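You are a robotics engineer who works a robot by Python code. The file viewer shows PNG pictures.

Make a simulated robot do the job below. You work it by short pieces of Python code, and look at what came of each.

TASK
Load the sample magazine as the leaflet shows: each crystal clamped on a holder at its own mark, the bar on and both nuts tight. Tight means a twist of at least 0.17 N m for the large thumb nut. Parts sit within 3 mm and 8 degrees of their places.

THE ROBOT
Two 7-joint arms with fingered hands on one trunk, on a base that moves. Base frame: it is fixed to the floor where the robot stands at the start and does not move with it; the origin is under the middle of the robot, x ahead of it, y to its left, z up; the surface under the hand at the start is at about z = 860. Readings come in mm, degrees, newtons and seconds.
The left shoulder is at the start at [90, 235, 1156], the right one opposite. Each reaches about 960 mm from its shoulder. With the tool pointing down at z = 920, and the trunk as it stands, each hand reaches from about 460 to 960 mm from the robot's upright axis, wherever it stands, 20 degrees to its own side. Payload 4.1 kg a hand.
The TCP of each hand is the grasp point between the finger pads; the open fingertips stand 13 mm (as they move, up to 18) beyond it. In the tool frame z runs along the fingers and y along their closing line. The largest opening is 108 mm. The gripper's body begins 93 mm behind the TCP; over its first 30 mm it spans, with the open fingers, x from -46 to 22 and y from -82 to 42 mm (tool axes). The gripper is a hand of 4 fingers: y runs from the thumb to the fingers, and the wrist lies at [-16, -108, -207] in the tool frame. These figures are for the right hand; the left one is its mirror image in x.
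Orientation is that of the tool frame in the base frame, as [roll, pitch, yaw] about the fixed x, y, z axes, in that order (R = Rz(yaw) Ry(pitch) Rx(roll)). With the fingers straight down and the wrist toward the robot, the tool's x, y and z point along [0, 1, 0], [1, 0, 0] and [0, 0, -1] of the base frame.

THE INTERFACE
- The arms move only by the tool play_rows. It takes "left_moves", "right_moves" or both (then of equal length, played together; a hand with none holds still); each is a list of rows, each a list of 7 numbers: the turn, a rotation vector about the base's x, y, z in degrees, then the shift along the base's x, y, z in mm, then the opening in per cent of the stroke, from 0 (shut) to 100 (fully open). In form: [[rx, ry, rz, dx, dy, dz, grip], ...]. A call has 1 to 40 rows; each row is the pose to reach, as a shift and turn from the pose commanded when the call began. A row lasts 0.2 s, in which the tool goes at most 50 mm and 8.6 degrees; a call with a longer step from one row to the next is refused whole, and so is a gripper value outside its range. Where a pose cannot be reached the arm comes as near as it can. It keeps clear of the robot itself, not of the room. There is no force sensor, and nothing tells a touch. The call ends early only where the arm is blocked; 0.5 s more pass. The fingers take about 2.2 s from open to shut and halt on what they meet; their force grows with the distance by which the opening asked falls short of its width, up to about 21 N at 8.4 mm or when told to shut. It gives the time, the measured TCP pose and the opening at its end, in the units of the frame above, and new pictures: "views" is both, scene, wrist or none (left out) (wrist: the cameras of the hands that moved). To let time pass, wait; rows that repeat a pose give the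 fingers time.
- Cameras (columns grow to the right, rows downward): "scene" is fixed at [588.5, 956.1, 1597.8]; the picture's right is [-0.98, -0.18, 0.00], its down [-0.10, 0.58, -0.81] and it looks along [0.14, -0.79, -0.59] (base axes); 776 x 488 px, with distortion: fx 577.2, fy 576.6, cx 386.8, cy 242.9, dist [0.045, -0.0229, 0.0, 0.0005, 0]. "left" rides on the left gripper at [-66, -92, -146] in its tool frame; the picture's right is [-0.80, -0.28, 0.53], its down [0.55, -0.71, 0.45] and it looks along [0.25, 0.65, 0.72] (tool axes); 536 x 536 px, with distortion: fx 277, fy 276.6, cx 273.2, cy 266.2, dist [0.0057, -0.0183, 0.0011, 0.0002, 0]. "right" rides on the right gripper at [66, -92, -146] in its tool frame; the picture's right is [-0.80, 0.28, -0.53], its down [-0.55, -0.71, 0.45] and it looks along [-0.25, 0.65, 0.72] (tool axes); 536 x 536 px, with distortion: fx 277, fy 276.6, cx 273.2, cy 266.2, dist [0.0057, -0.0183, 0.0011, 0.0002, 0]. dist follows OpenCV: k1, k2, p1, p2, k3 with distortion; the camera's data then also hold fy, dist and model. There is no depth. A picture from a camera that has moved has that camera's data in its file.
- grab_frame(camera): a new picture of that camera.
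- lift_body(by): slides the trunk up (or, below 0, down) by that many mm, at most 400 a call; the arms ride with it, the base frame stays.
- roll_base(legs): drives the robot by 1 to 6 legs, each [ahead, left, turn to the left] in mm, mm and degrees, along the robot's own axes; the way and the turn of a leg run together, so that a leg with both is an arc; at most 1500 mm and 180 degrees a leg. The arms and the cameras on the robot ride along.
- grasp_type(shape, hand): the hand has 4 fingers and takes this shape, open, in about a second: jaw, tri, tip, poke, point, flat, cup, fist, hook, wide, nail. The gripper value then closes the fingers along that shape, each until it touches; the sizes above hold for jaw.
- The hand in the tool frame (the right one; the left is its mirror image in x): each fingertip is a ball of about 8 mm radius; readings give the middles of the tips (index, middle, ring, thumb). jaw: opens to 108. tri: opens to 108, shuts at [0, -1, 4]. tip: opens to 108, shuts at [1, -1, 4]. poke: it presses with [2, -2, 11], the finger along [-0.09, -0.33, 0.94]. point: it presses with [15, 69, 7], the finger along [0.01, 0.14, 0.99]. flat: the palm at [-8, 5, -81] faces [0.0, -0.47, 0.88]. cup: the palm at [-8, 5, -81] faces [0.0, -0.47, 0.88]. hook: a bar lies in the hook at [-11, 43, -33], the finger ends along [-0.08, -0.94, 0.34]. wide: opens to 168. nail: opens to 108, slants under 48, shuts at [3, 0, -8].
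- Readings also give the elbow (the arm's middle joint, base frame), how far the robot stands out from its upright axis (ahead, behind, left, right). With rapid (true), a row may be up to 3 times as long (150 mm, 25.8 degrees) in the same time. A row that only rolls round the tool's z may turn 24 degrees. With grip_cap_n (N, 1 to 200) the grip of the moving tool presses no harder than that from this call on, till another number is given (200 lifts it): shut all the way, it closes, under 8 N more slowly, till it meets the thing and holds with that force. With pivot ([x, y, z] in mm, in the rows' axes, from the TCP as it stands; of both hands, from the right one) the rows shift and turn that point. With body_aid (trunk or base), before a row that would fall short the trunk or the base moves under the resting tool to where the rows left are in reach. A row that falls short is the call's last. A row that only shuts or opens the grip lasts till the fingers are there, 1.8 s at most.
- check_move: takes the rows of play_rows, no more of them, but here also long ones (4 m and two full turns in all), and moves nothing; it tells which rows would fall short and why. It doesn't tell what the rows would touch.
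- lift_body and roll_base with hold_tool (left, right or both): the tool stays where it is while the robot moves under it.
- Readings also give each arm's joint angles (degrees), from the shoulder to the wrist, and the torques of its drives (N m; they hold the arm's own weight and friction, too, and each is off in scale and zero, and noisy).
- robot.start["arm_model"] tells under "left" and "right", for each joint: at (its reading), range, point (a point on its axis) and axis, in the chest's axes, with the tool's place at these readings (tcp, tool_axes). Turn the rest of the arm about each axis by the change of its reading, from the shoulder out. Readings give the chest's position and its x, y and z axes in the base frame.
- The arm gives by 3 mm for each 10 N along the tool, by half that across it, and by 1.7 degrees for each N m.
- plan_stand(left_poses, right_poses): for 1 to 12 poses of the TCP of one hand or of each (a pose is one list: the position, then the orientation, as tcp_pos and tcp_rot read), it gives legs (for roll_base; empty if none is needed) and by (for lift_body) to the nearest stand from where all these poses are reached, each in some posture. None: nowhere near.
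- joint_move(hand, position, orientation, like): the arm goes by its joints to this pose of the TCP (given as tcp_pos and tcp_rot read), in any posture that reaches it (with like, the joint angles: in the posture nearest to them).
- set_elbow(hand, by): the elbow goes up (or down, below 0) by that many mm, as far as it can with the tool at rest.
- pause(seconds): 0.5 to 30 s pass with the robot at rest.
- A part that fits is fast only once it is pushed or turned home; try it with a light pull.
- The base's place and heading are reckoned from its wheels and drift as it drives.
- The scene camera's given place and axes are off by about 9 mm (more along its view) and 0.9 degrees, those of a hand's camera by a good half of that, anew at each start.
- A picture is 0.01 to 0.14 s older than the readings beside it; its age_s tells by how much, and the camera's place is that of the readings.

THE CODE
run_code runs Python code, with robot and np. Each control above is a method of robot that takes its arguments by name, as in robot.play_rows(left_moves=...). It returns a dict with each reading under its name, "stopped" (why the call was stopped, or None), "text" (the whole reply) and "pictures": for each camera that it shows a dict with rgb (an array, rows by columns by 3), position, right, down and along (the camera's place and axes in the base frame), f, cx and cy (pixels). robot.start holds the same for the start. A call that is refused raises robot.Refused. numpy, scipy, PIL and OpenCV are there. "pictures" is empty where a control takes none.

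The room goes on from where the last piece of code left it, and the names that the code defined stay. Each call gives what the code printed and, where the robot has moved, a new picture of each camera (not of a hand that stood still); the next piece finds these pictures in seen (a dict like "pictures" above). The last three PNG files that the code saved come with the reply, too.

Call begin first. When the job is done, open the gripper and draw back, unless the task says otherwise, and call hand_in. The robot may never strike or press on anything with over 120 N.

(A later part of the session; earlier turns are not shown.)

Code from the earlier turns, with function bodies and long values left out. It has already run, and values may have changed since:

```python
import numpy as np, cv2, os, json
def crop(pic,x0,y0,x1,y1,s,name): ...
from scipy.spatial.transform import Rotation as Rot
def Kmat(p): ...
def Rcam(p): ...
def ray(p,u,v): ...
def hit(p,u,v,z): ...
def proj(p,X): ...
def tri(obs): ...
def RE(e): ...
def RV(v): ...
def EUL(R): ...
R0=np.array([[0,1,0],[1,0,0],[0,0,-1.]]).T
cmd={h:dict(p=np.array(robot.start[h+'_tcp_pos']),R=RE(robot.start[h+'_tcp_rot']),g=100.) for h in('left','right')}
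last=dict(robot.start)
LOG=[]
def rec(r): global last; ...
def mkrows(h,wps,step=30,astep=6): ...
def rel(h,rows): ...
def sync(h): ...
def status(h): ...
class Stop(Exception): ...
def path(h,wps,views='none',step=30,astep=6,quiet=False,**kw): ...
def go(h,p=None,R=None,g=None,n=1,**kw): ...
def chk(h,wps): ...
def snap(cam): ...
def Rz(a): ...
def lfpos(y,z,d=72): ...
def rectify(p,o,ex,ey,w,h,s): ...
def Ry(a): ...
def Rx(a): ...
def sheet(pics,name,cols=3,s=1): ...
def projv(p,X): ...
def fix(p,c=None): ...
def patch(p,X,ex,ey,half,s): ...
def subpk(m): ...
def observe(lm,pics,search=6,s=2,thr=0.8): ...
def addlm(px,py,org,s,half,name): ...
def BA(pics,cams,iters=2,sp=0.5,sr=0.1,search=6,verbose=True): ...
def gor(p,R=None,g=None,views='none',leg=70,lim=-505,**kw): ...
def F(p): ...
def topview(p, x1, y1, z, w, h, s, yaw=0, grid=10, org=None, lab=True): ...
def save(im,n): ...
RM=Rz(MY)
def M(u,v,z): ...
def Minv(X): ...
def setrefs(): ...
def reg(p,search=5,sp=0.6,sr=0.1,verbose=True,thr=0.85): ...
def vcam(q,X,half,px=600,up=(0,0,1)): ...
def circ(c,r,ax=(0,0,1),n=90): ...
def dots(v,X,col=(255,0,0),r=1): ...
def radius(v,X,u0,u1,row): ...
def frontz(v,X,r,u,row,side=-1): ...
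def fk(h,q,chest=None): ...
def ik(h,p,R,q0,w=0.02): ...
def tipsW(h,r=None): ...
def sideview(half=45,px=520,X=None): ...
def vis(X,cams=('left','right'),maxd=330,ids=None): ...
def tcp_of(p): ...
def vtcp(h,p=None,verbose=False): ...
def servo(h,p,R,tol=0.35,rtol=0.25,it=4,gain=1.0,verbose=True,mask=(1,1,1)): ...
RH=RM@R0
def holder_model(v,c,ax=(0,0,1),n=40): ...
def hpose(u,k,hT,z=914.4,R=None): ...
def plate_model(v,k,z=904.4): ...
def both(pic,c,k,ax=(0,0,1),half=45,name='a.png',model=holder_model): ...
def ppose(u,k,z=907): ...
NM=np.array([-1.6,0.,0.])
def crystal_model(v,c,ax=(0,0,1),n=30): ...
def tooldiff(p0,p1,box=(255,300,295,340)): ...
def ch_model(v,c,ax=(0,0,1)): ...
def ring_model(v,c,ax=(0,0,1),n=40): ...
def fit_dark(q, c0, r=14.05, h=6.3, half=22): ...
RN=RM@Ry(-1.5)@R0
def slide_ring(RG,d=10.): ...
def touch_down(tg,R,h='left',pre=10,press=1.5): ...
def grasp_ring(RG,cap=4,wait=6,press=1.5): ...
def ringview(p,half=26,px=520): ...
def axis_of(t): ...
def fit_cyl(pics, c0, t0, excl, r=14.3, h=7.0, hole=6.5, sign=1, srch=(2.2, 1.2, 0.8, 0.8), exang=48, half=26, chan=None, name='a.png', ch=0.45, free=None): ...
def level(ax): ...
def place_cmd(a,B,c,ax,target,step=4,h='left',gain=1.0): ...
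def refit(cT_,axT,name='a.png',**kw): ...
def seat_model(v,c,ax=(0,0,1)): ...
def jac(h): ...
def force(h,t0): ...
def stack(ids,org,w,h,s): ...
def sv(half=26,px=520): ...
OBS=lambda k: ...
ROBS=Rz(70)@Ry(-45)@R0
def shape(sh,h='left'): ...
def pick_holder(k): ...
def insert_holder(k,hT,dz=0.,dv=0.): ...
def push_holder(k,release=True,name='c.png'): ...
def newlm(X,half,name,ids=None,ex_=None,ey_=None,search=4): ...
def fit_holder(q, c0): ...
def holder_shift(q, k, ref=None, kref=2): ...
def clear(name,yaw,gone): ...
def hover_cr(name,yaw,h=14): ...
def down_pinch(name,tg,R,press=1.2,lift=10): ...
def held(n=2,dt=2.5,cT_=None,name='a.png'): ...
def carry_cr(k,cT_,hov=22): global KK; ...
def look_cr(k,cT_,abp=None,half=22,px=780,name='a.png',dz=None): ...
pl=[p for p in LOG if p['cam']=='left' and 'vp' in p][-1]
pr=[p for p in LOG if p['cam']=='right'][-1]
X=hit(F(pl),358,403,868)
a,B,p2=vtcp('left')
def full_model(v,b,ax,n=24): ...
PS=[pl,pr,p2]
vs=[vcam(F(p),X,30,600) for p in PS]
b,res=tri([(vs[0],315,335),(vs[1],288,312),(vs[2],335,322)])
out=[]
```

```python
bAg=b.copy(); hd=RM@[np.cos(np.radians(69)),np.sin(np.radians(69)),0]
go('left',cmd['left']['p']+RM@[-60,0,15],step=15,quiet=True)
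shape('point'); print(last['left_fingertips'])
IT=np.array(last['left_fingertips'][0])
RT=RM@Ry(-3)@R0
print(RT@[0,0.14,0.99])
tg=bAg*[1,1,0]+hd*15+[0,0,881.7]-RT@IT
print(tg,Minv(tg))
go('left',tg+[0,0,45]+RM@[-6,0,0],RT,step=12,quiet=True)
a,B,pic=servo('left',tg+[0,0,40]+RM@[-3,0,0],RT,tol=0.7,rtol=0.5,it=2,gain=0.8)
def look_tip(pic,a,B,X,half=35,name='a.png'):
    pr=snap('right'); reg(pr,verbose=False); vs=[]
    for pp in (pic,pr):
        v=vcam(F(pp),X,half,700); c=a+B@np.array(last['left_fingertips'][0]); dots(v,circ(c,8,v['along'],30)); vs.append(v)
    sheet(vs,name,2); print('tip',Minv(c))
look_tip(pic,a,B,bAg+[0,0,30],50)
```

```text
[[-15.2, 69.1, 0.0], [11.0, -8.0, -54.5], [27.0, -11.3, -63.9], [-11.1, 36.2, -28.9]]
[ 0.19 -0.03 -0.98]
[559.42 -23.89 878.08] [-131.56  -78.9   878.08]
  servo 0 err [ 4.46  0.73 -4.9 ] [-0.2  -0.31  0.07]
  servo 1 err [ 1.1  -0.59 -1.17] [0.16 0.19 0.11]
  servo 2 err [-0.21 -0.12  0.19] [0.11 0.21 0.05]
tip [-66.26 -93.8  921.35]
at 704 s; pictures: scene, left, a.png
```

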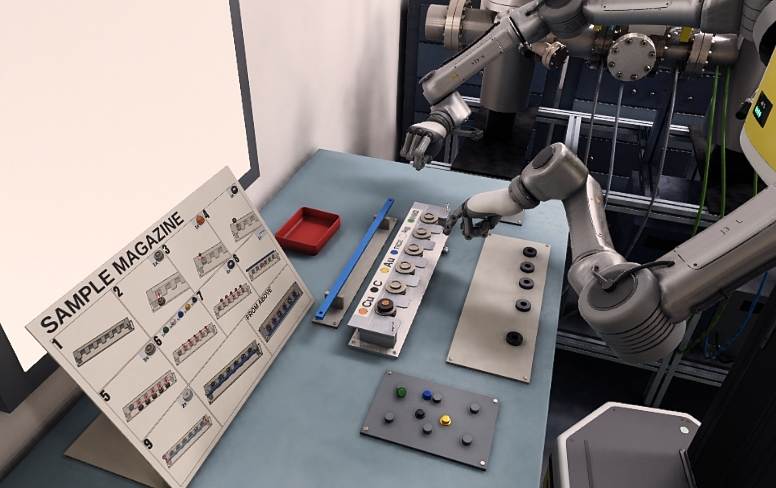

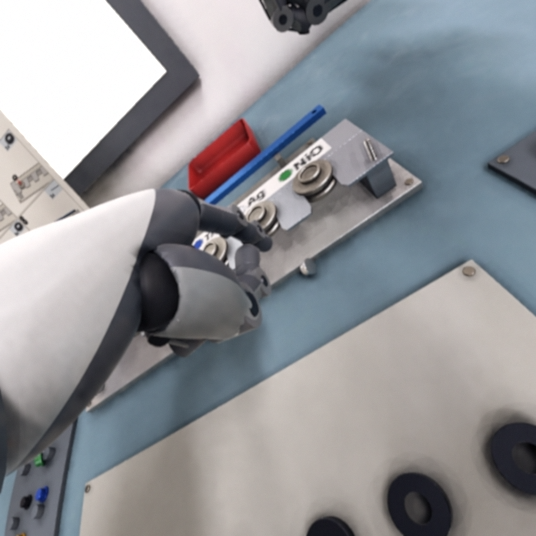

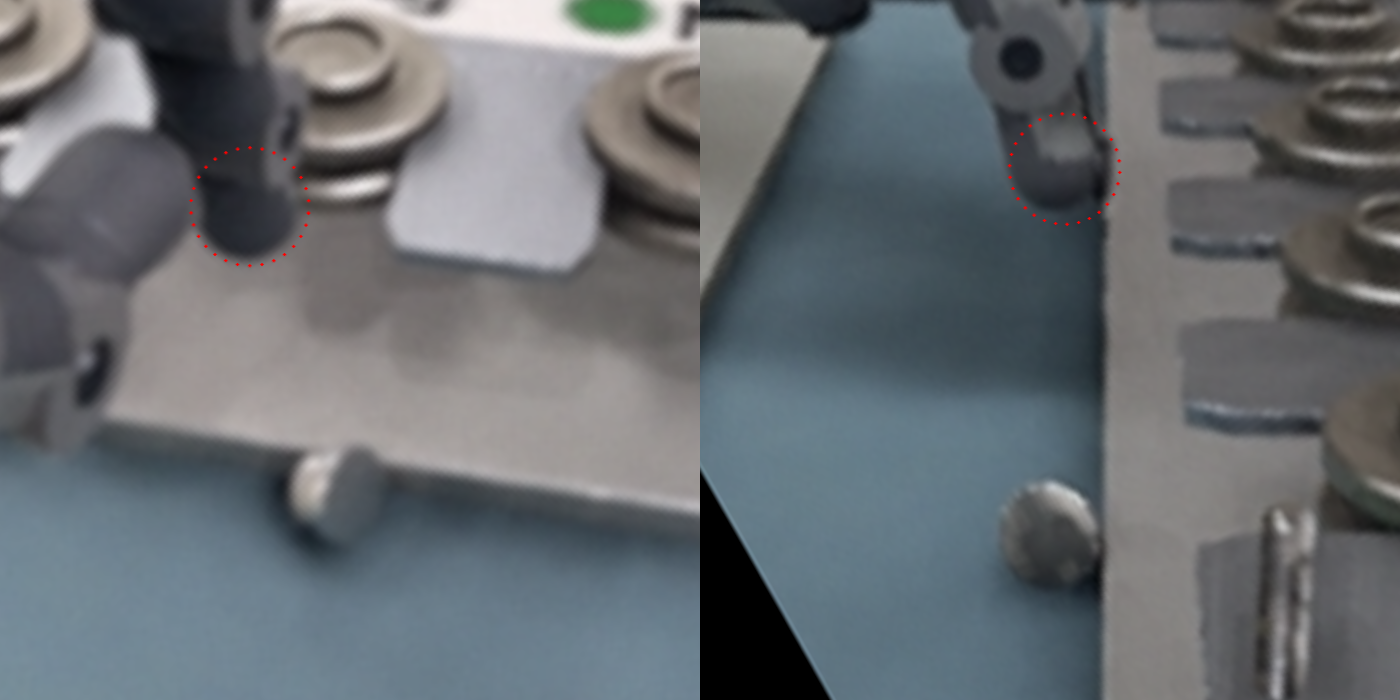

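```python
IT=np.array([-15.2,68.4,0.0])
tg=bAg*[1,1,0]+hd*15+[0,0,880.6]-RT@IT
go('left',cmd['left']['p']+(tg+[0,0,3]-a),step=7,quiet=True)
a,B,pic=servo('left',tg,RT,tol=0.5,rtol=0.5,it=3,gain=0.8)
look_tip(pic,a,B,bAg+[0,0,8],28)
```

```text
servo 0 err [ 0.07  0.59 -3.1 ] [0.09 0.14 0.04]
  servo 1 err [ 0.17 -0.1  -0.85] [0.07 0.19 0.  ]
  servo 2 err [ 0.73 -0.51 -0.33] [0.11 0.16 0.08]
  servo 3 err [-0.64  0.65 -0.03] [0.1  0.18 0.03]
tip [-62.03 -94.5  880.47]
at 708 s; pictures: scene, left, a.png
```

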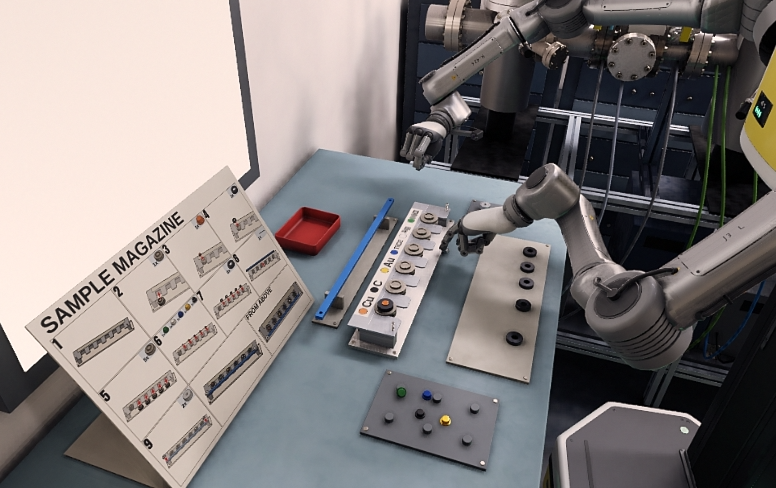

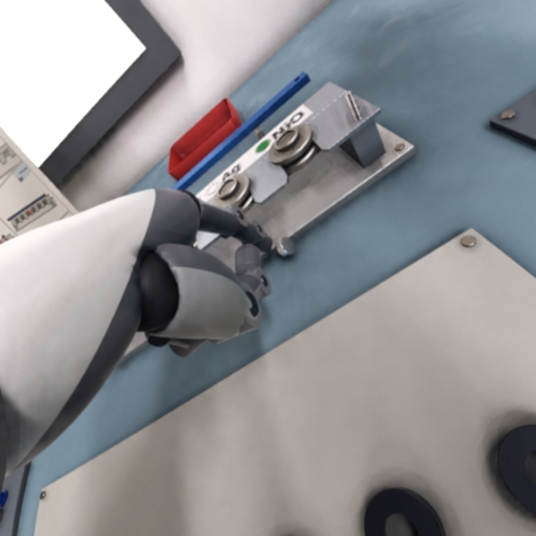

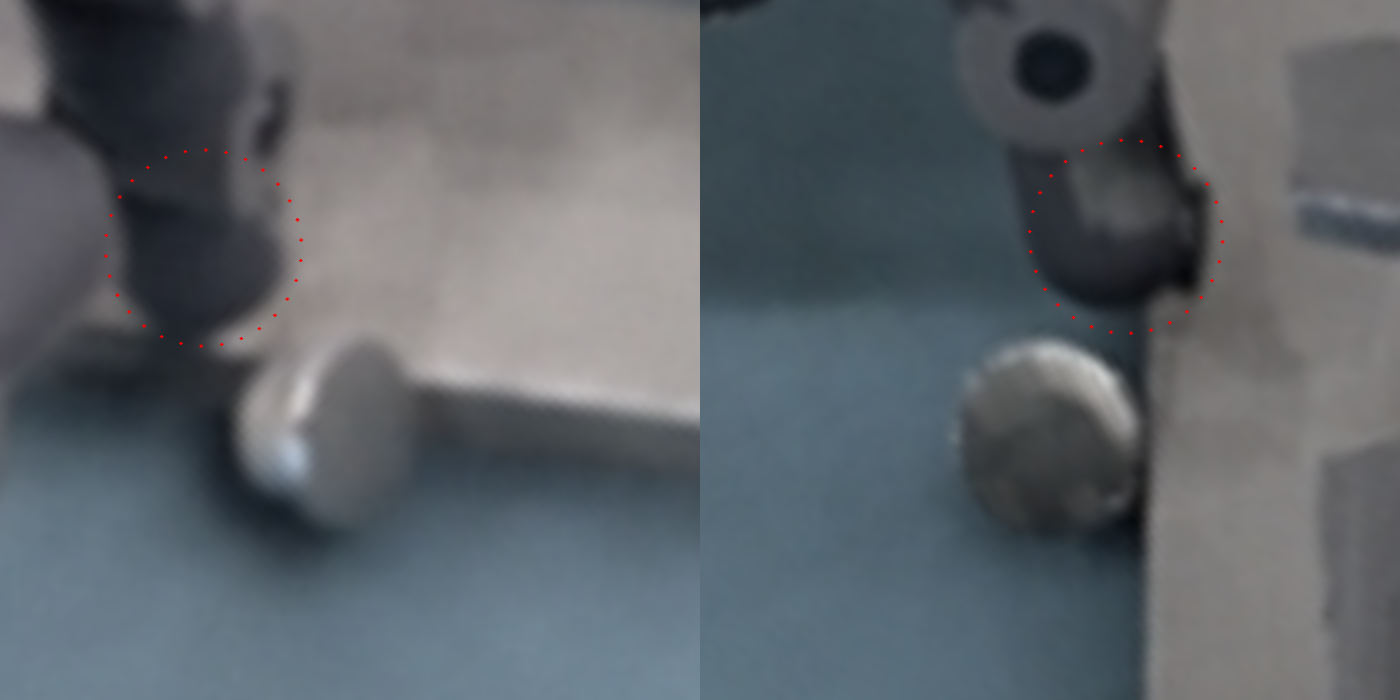

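```python
vs=[]
go('left',cmd['left']['p']+[0,0,-0.5],quiet=True)
for d in (9,6,7):
    go('left',cmd['left']['p']-hd*d,step=1.5,quiet=True)
    a,B,pic=vtcp('left'); print(Minv(a+B@IT),last['left_fingertips'][0]); pr=snap('right'); reg(pr,verbose=False)
    vs+= [vcam(F(pic),bAg-hd*5,28,500),vcam(F(pr),bAg-hd*5,28,500)]
sheet(vs[0::2]+vs[1::2],'a.png',3)
```

```text
[ -65.61 -102.95  881.05] [-15.0, 68.2, 0.4]
[ -66.73 -107.94  880.67] [-15.0, 68.2, 0.4]
[ -70.22 -114.83  881.29] [-14.4, 67.0, 0.1]
at 713 s; pictures: scene, left, a.png
```

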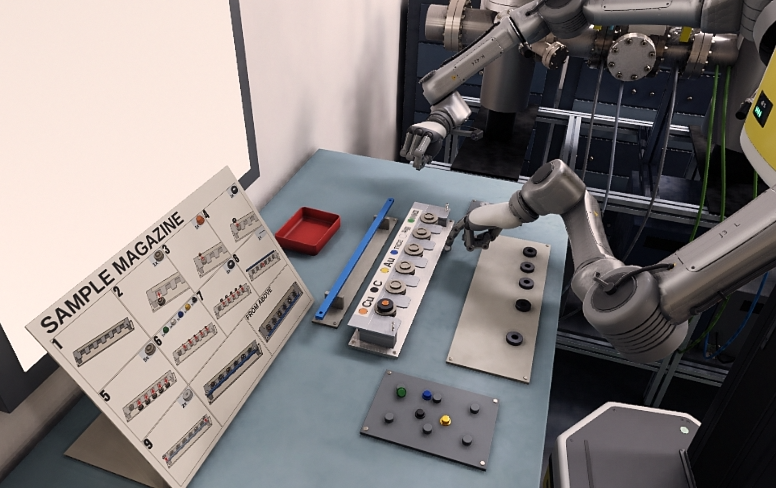

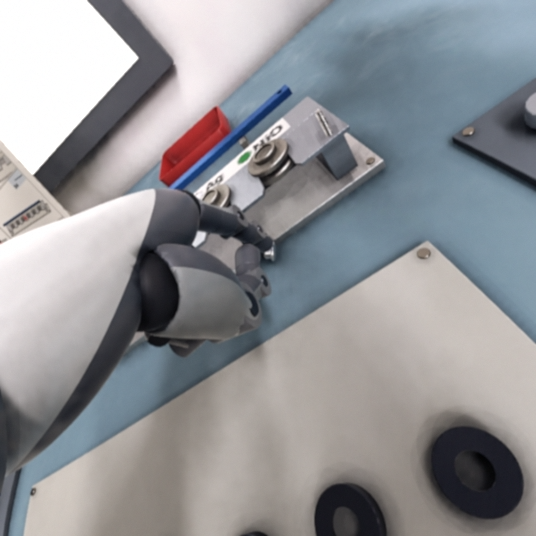

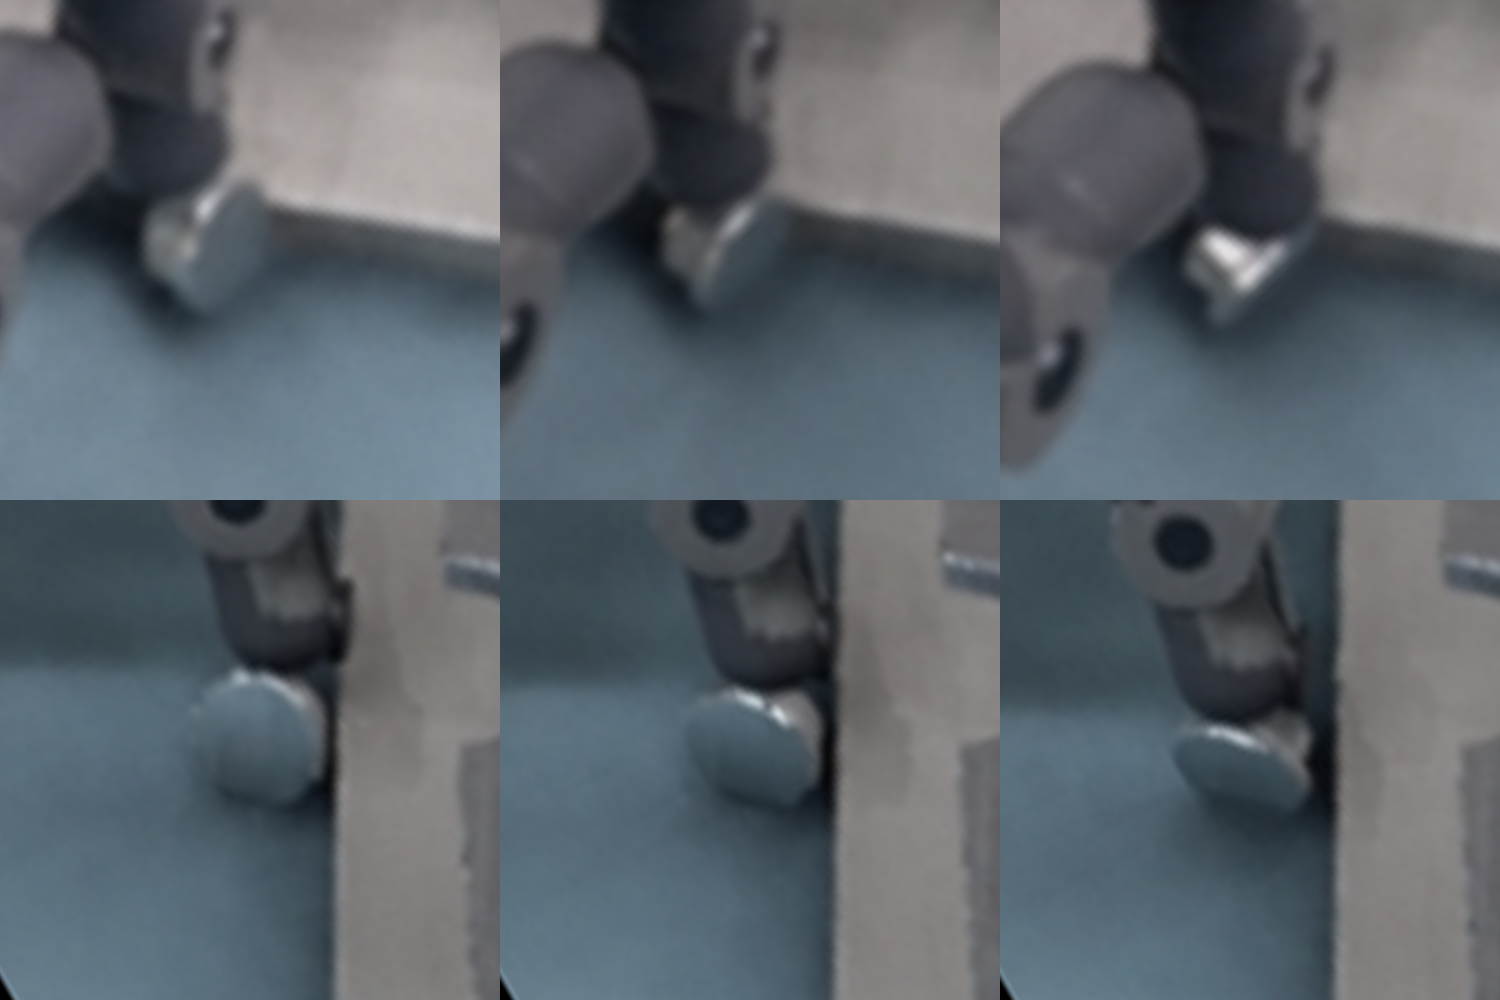

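```python
vs=[]
for d in (3,3,3):
    go('left',cmd['left']['p']-hd*d+[0,0,-0.4],step=1.0,quiet=True)
    a,B,pic=vtcp('left'); print(Minv(a+B@IT),last['left_fingertips'][0]); pr=snap('right'); reg(pr,verbose=False)
    vs+= [vcam(F(pic),bAg-hd*10,28,500),vcam(F(pr),bAg-hd*10,28,500)]
sheet(vs[0::2]+vs[1::2],'a.png',3)
```

```text
[ -71.45 -117.71  881.1 ] [-14.4, 67.0, 0.1]
[ -71.91 -120.5   880.57] [-14.4, 67.0, 0.1]
[ -72.49 -122.57  879.38] [-14.4, 67.0, 0.1]
at 716 s; pictures: scene, left, a.png
```

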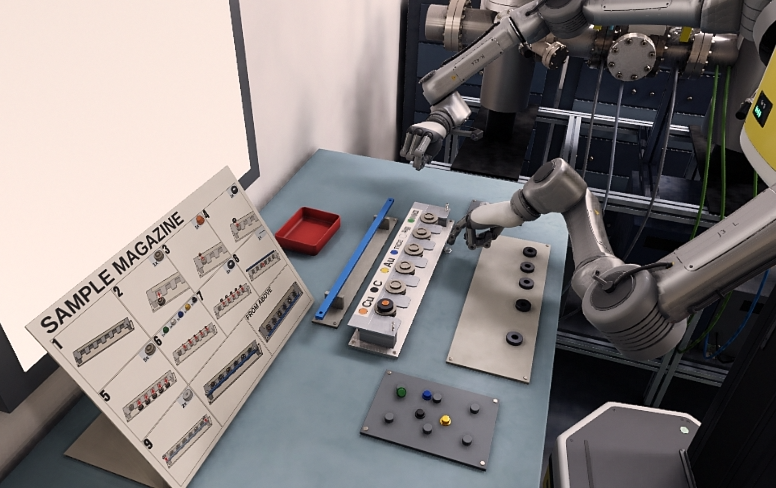

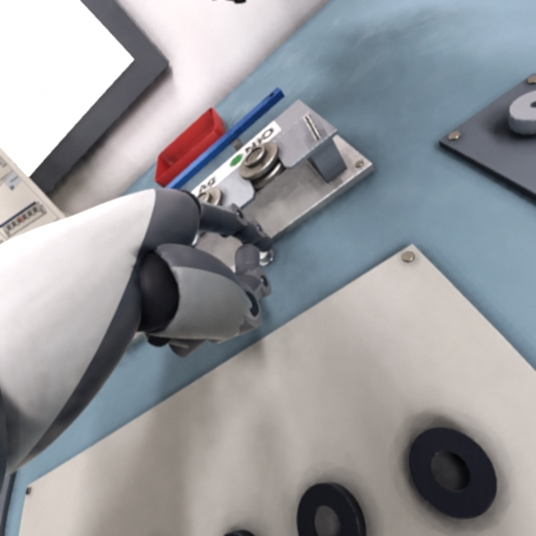

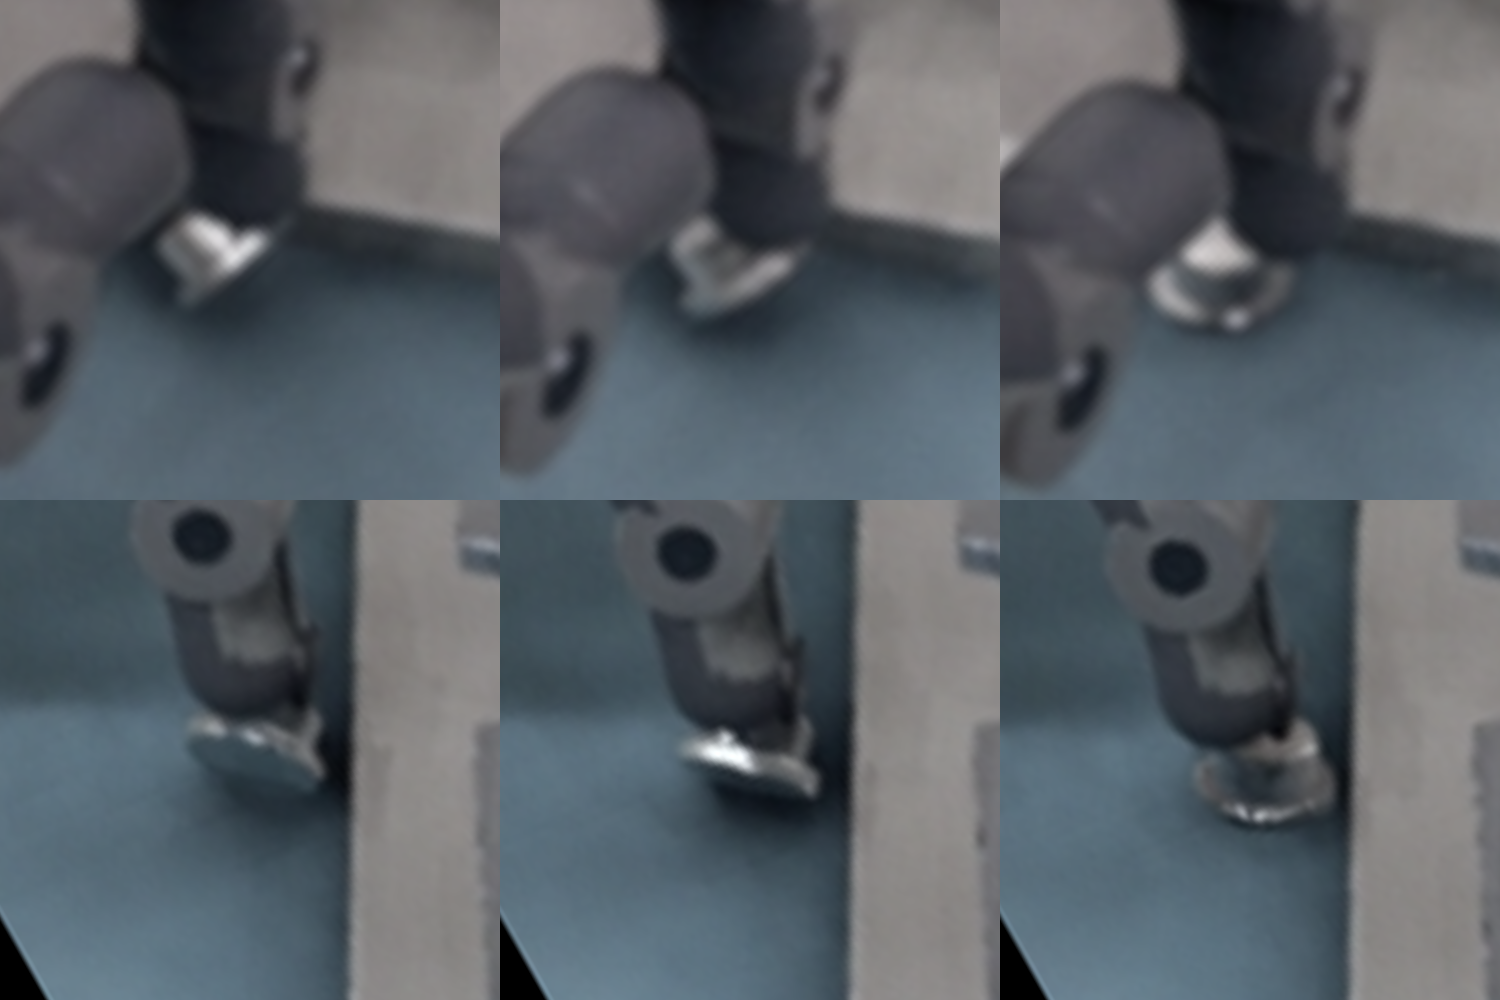

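```python
go('left',cmd['left']['p']-hd*2+[0,0,3],step=2,quiet=True)
go('left',cmd['left']['p']+RM@[-5,20,22],step=6,quiet=True)
a,B,pic=vtcp('left'); pr=snap('right'); reg(pr,verbose=False)
c=M(-70,-118,868.4)
vs=[crystal_model(vcam(F(p),c-[0,0,3],22,700),c) for p in (pic,pr)]; sheet(vs,'a.png',2)
```

```text
at 718 s; pictures: scene, left, a.png
```

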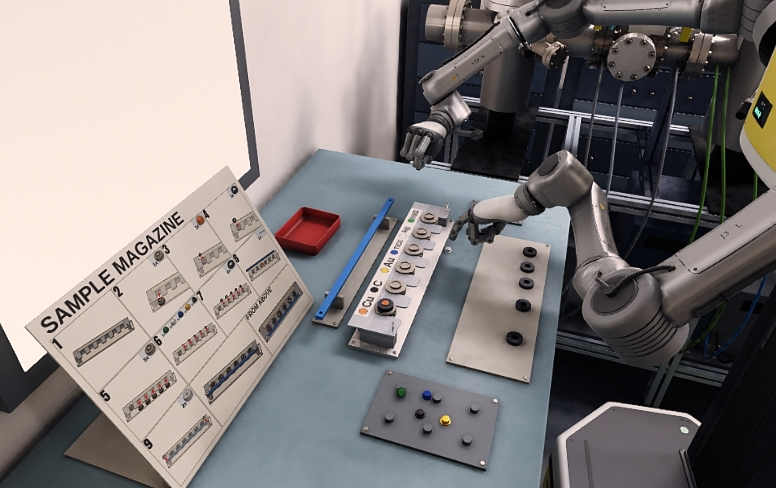

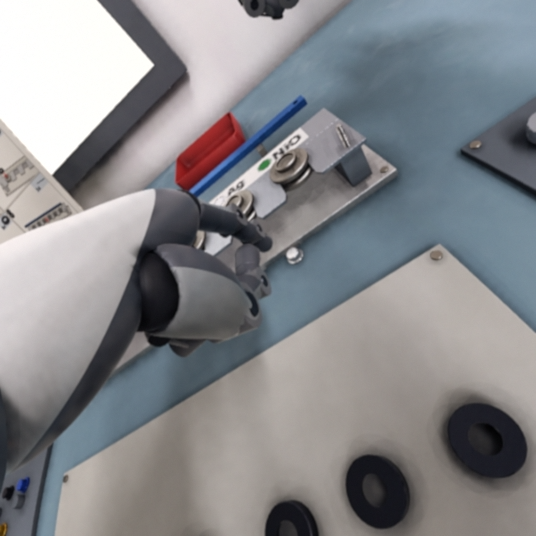

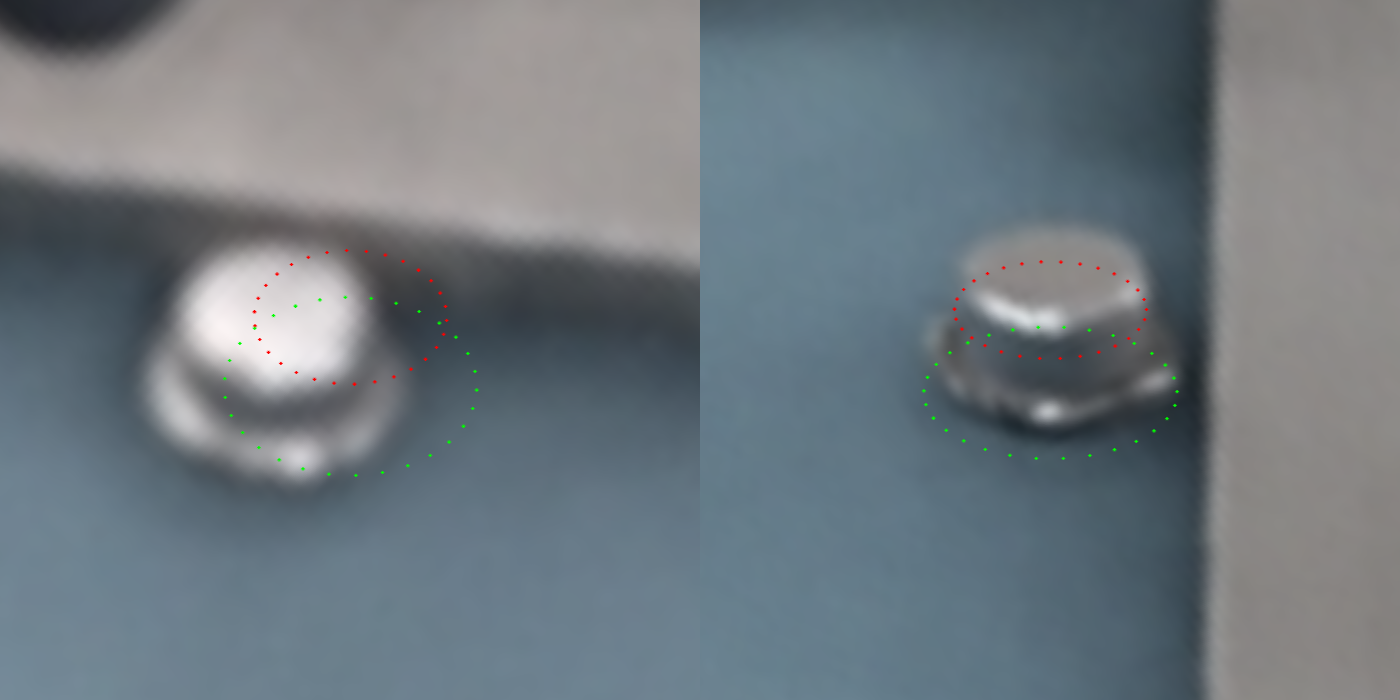

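```python
c,res=tri([(vs[0],276,314),(vs[1],353,273)]); print(Minv(c),res); cAg=c.copy()
IT=np.array([-15.0,68.0,0.2])
tg=cAg+[0,0,6.7]-RT@IT
go('left',cmd['left']['p']+(tg+[0,0,7]-a),step=6,quiet=True)
a,B,pic=servo('left',tg+[0,0,4],RT,tol=0.6,rtol=0.5,it=3,gain=0.8); t0=np.array(last['left_joint torques'])
go('left',cmd['left']['p']+[0,0,tg[2]-a[2]-1.0],step=1.3,quiet=True); a,B,pic=vtcp('left'); print(a-tg,last['left_fingertips'][0],force('left',t0))
pr=snap('right'); reg(pr,verbose=False); vs=[vcam(F(pic),cAg,28,500),vcam(F(pr),cAg,28,500)]
go('left',cmd['left']['p']+RM@[-8,0,0],step=1.5,quiet=True); a,B,pic=vtcp('left'); print(RM.T@(a-tg),last['left_fingertips'][0],force('left',t0))
pr=snap('right'); reg(pr,verbose=False); vs+=[vcam(F(pic),cAg,28,500),vcam(F(pr),cAg,28,500)]
sheet(vs,'a.png',2)
```

```text
[ -70.12 -113.23  868.04] [[-1.0, -3.4], [-2.1, 2.8]]
  servo 0 err [ 0.51  0.54 -3.13] [0.2  0.21 0.16]
  servo 1 err [-0.    0.06 -0.97] [0.14 0.1  0.13]
  servo 2 err [-0.02  0.36  0.2 ] [0.11 0.09 0.08]
[ 0.95  0.28 -0.67] [-15.5, 67.8, 0.0] [ 0.22 -0.04  0.36]
[-6.86  0.34 -0.91] [-15.5, 67.8, 0.0] [ 0.53 -0.38  1.55]
at 724 s; pictures: scene, left, a.png
```

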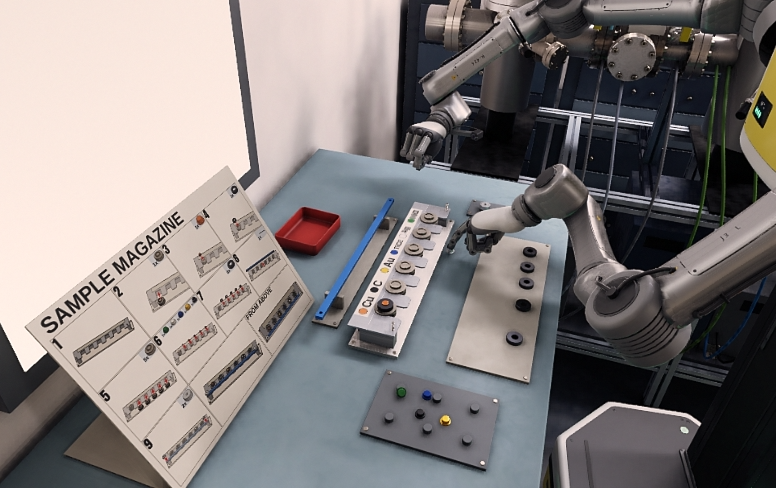

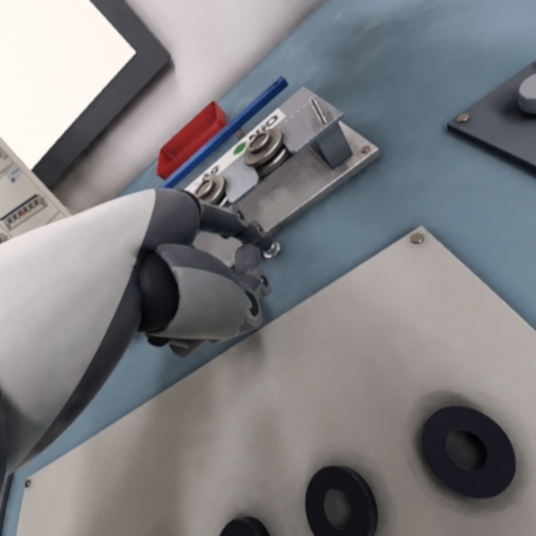

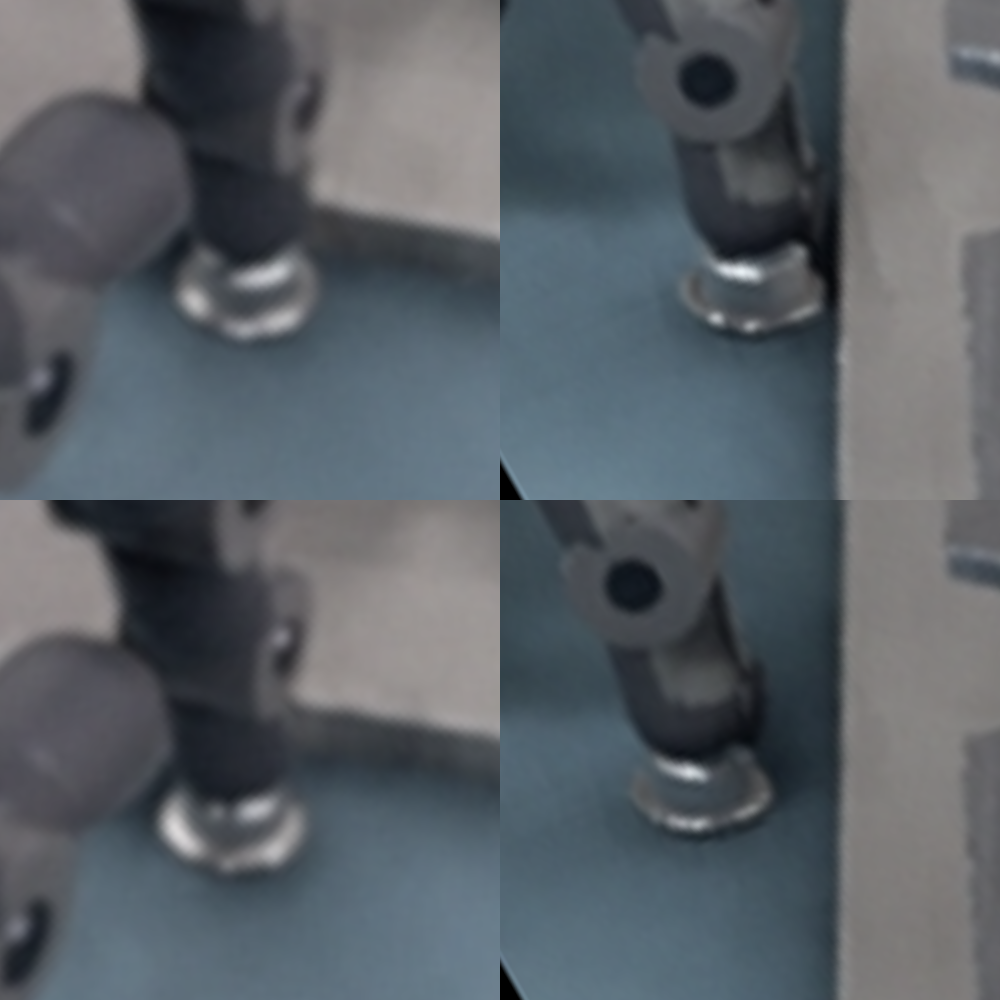

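```python
go('left',cmd['left']['p']+RM@[-15,0,-0.2],step=2,quiet=True); a,B,pic=vtcp('left'); print(RM.T@(a-tg),last['left_fingertips'][0],force('left',t0))
go('left',cmd['left']['p']+RM@[-17,0,-0.1],step=2,quiet=True); a,B,pic=vtcp('left'); print(RM.T@(a-tg),last['left_fingertips'][0],force('left',t0))
go('left',cmd['left']['p']+[0,0,5],step=2,quiet=True)
go('left',cmd['left']['p']+RM@[0,20,22],step=8,quiet=True)
a,B,pic=vtcp('left'); pr=snap('right'); reg(pr,verbose=False)
c=cAg+RM@[-37,0,0]
vs=[crystal_model(vcam(F(p),c-[0,0,3],22,700),c) for p in (pic,pr)]; sheet(vs,'a.png',2)
```

```text
[-22.7    0.05  -1.05] [-15.5, 67.8, 0.0] [ 0.76 -0.    1.94]
[-39.03  -0.15  -1.84] [-15.5, 67.8, 0.0] [ 1.32 -0.66  1.11]
at 730 s; pictures: scene, left, a.png
```

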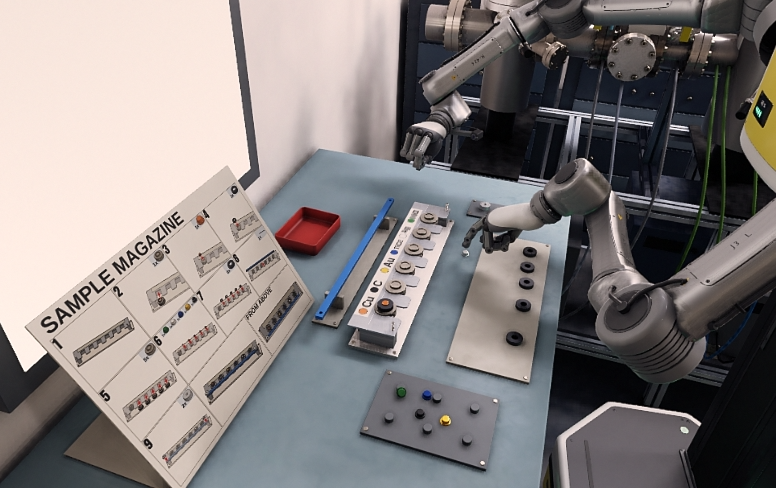

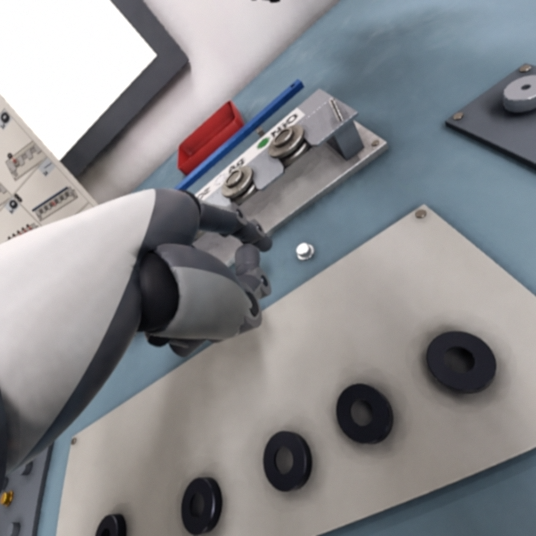

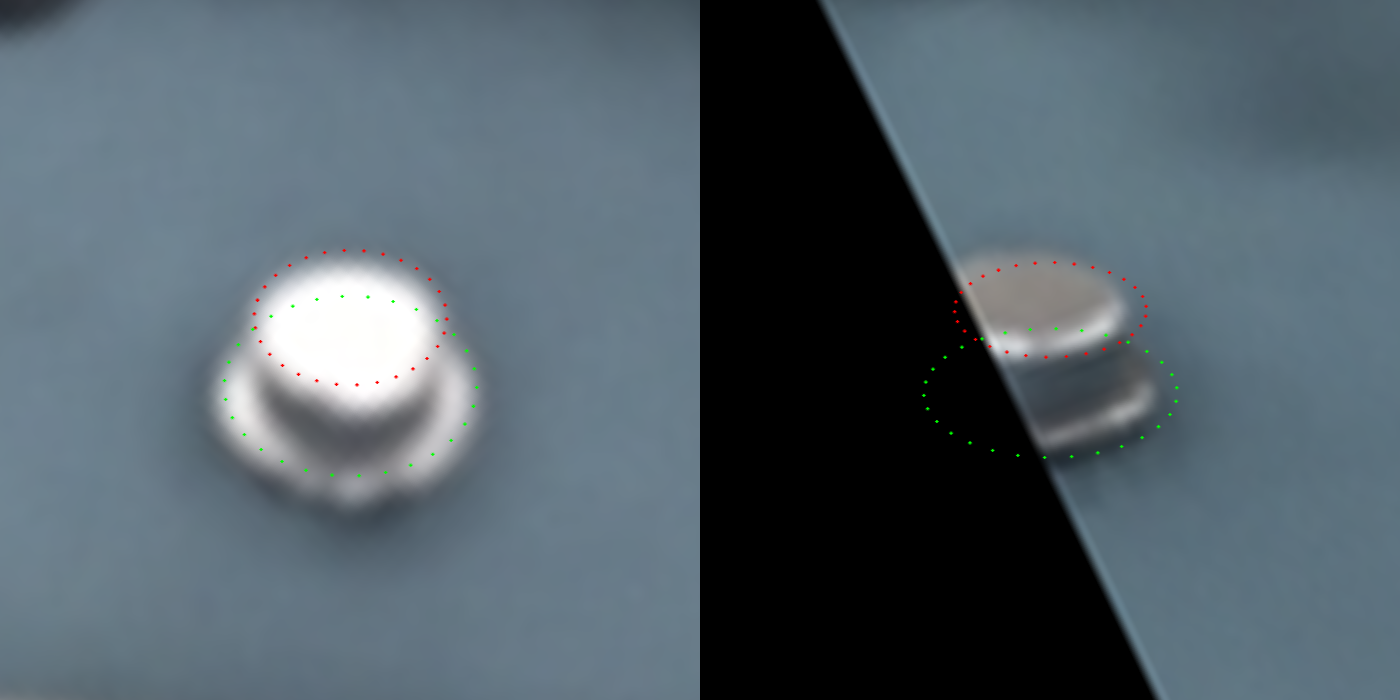

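```python
c,res=tri([(vs[0],345,333),(vs[1],332,302)]); print(Minv(c),res); cAg=c.copy()
print('tray edge',Minv(hit(F(pic),300,283,866.2)),Minv(hit(F(pic),400,219,866.2)))
go('left',cmd['left']['p']+[0,0,35],step=15,quiet=True)
shape('nail'); go('left',g=21,quiet=True)
gor(OBS(4)+RM@[-50,-10,-10],ROBS,step=15)
print(np.degrees(Rot.from_matrix(RN@RH.T).as_rotvec()))
RC=RM@Ry(-3)@R0; print(RC@[0,1,0])
tg=np.array([*cAg[:2],cAg[2]-6.2])-RC@NM
go('left',tg+[0,0,60],RC,step=15,quiet=True)
go('left',tg+[0,0,14],step=10,quiet=True)
a,B,pic=servo('left',tg+[0,0,11],RC,tol=0.55,rtol=0.5,it=3,gain=0.8)
def look2(X,abp=None,half=22,px=700,name='a.png',model=None,c=None,tips=True):
    a,B,pic=vtcp('left') if abp is None else abp
    pr=snap('right'); reg(pr,verbose=False); vs=[]
    for pp in (pic,pr):
        v=vcam(F(pp),X,half,px)
        if model: model(v,c)
        if tips:
            for i in (0,3): dots(v,circ(a+B@np.array(last['left_fingertips'][i]),6.7,v['along'],24),(255,255,0))
        vs.append(v)
    if name: sheet(vs,name,2)
    return vs
vs=look2(cAg+[0,0,3],(a,B,pic),30,model=crystal_model,c=cAg)
```

```text
[-108.44 -113.07  868.08] [[-1.3, -3.3], [-2.3, 2.7]]
tray edge [-138.3   -98.31  866.2 ] [-140.11 -186.71  866.2 ]
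right t 736.1 p [ 660.8 -178.2  964. ] err [ 0.23  0.36 -1.  ] rerr [ 0.5  -0.08 -0.  ] open 0.1 q [72.2, 51.4, -114.6, 63.1, -134.3, -58.3, -138.8]
  elbow [405.1, -450.0, 1301.8] [699.0, 289.0, 405.0, 535.0]
[-0.2  -1.49  0.  ]
[ 0.99 -0.14  0.05]
  servo 0 err [ 0.05  1.06 -2.9 ] [ 0.08 -0.05  0.11]
  servo 1 err [ 0.68  0.81 -0.74] [ 0.12  0.1  -0.04]
  servo 2 err [-0.39 -0.15  0.53] [ 0.08 -0.02 -0.02]
at 741 s; pictures: scene, right, left, a.png
```

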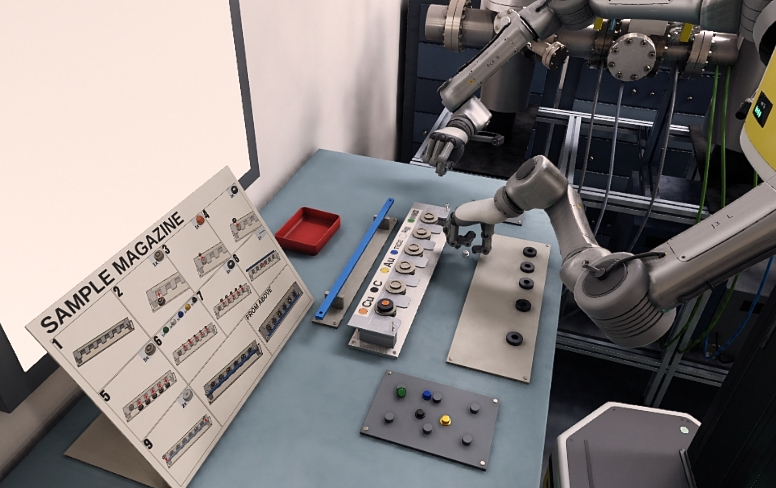

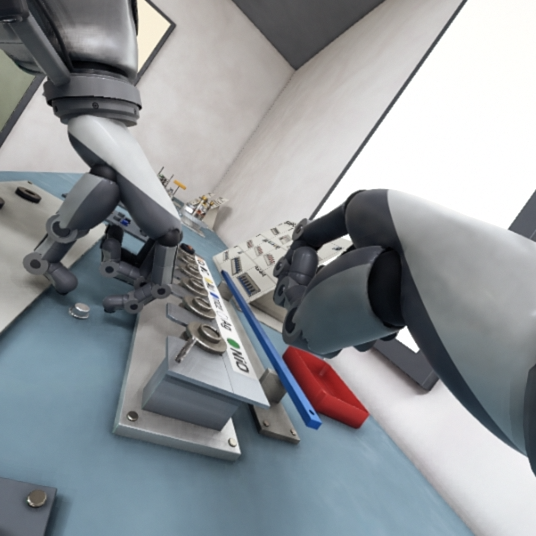

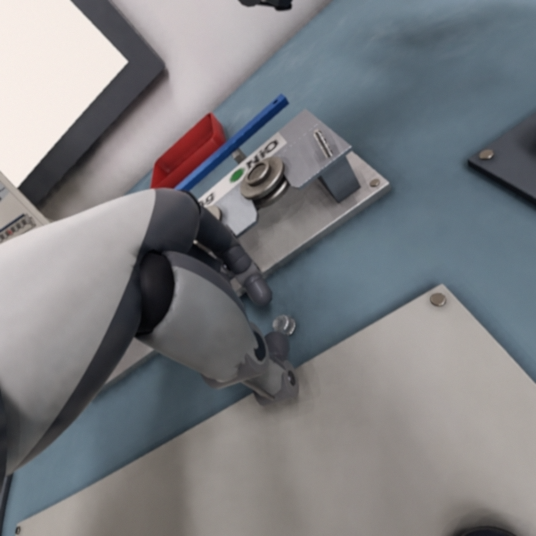

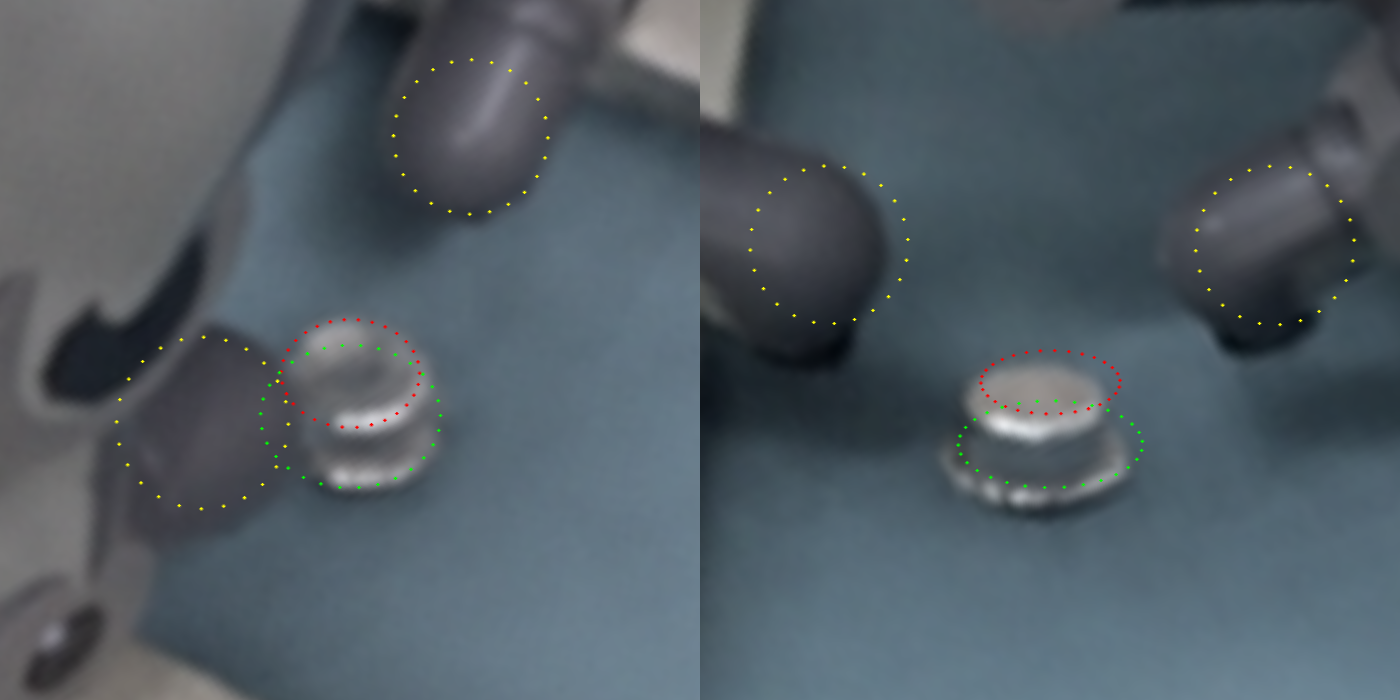

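```python
pr=LOG[-1] if LOG[-1]['cam']=='right' else [p for p in LOG if p['cam']=='right' and 'tips' in p][-1]
pr=snap('right'); reg(pr,verbose=True)
v=vcam(F(pr),M(-70,-113,895),70,1000)
dots(v,[M(-50,vv,904.4) for vv in range(-125,-100,3)],(255,0,0),2); dots(v,[M(-60,vv,868.5) for vv in range(-125,-100,3)],(0,255,0),2)
dots(v,[M(-50,vv,904.4+11) for vv in range(-125,-100,3)],(255,0,255),2); dots(v,[M(-60,vv,868.5+11) for vv in range(-125,-100,3)],(0,255,255),2)
dots(v,[M(-139,vv,866.2+11) for vv in range(-125,-100,3)],(0,255,255),2)
save(v['rgb'],'a.png')
```

```text
reg 430 too few
at 741 s; pictures: a.png
```

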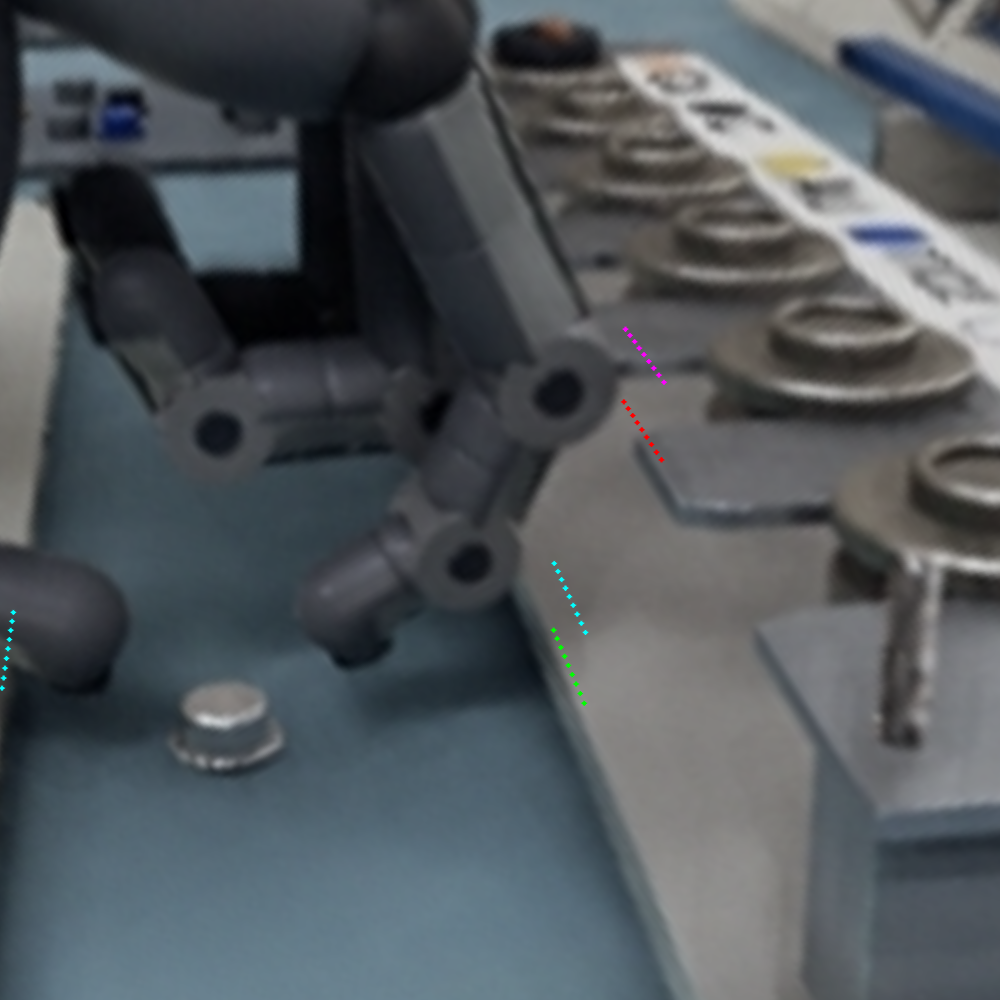

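```python
v=vcam(F(pr),M(-130,-113,880),45,1000)
dots(v,[M(-139,vv,866.2+11) for vv in range(-125,-100,3)],(0,255,255),2)
dots(v,[M(-139,vv,866.2) for vv in range(-155,-80,3)],(0,255,0),2)
save(v['rgb'],'a.png')
```

```text
at 741 s; pictures: a.png
```

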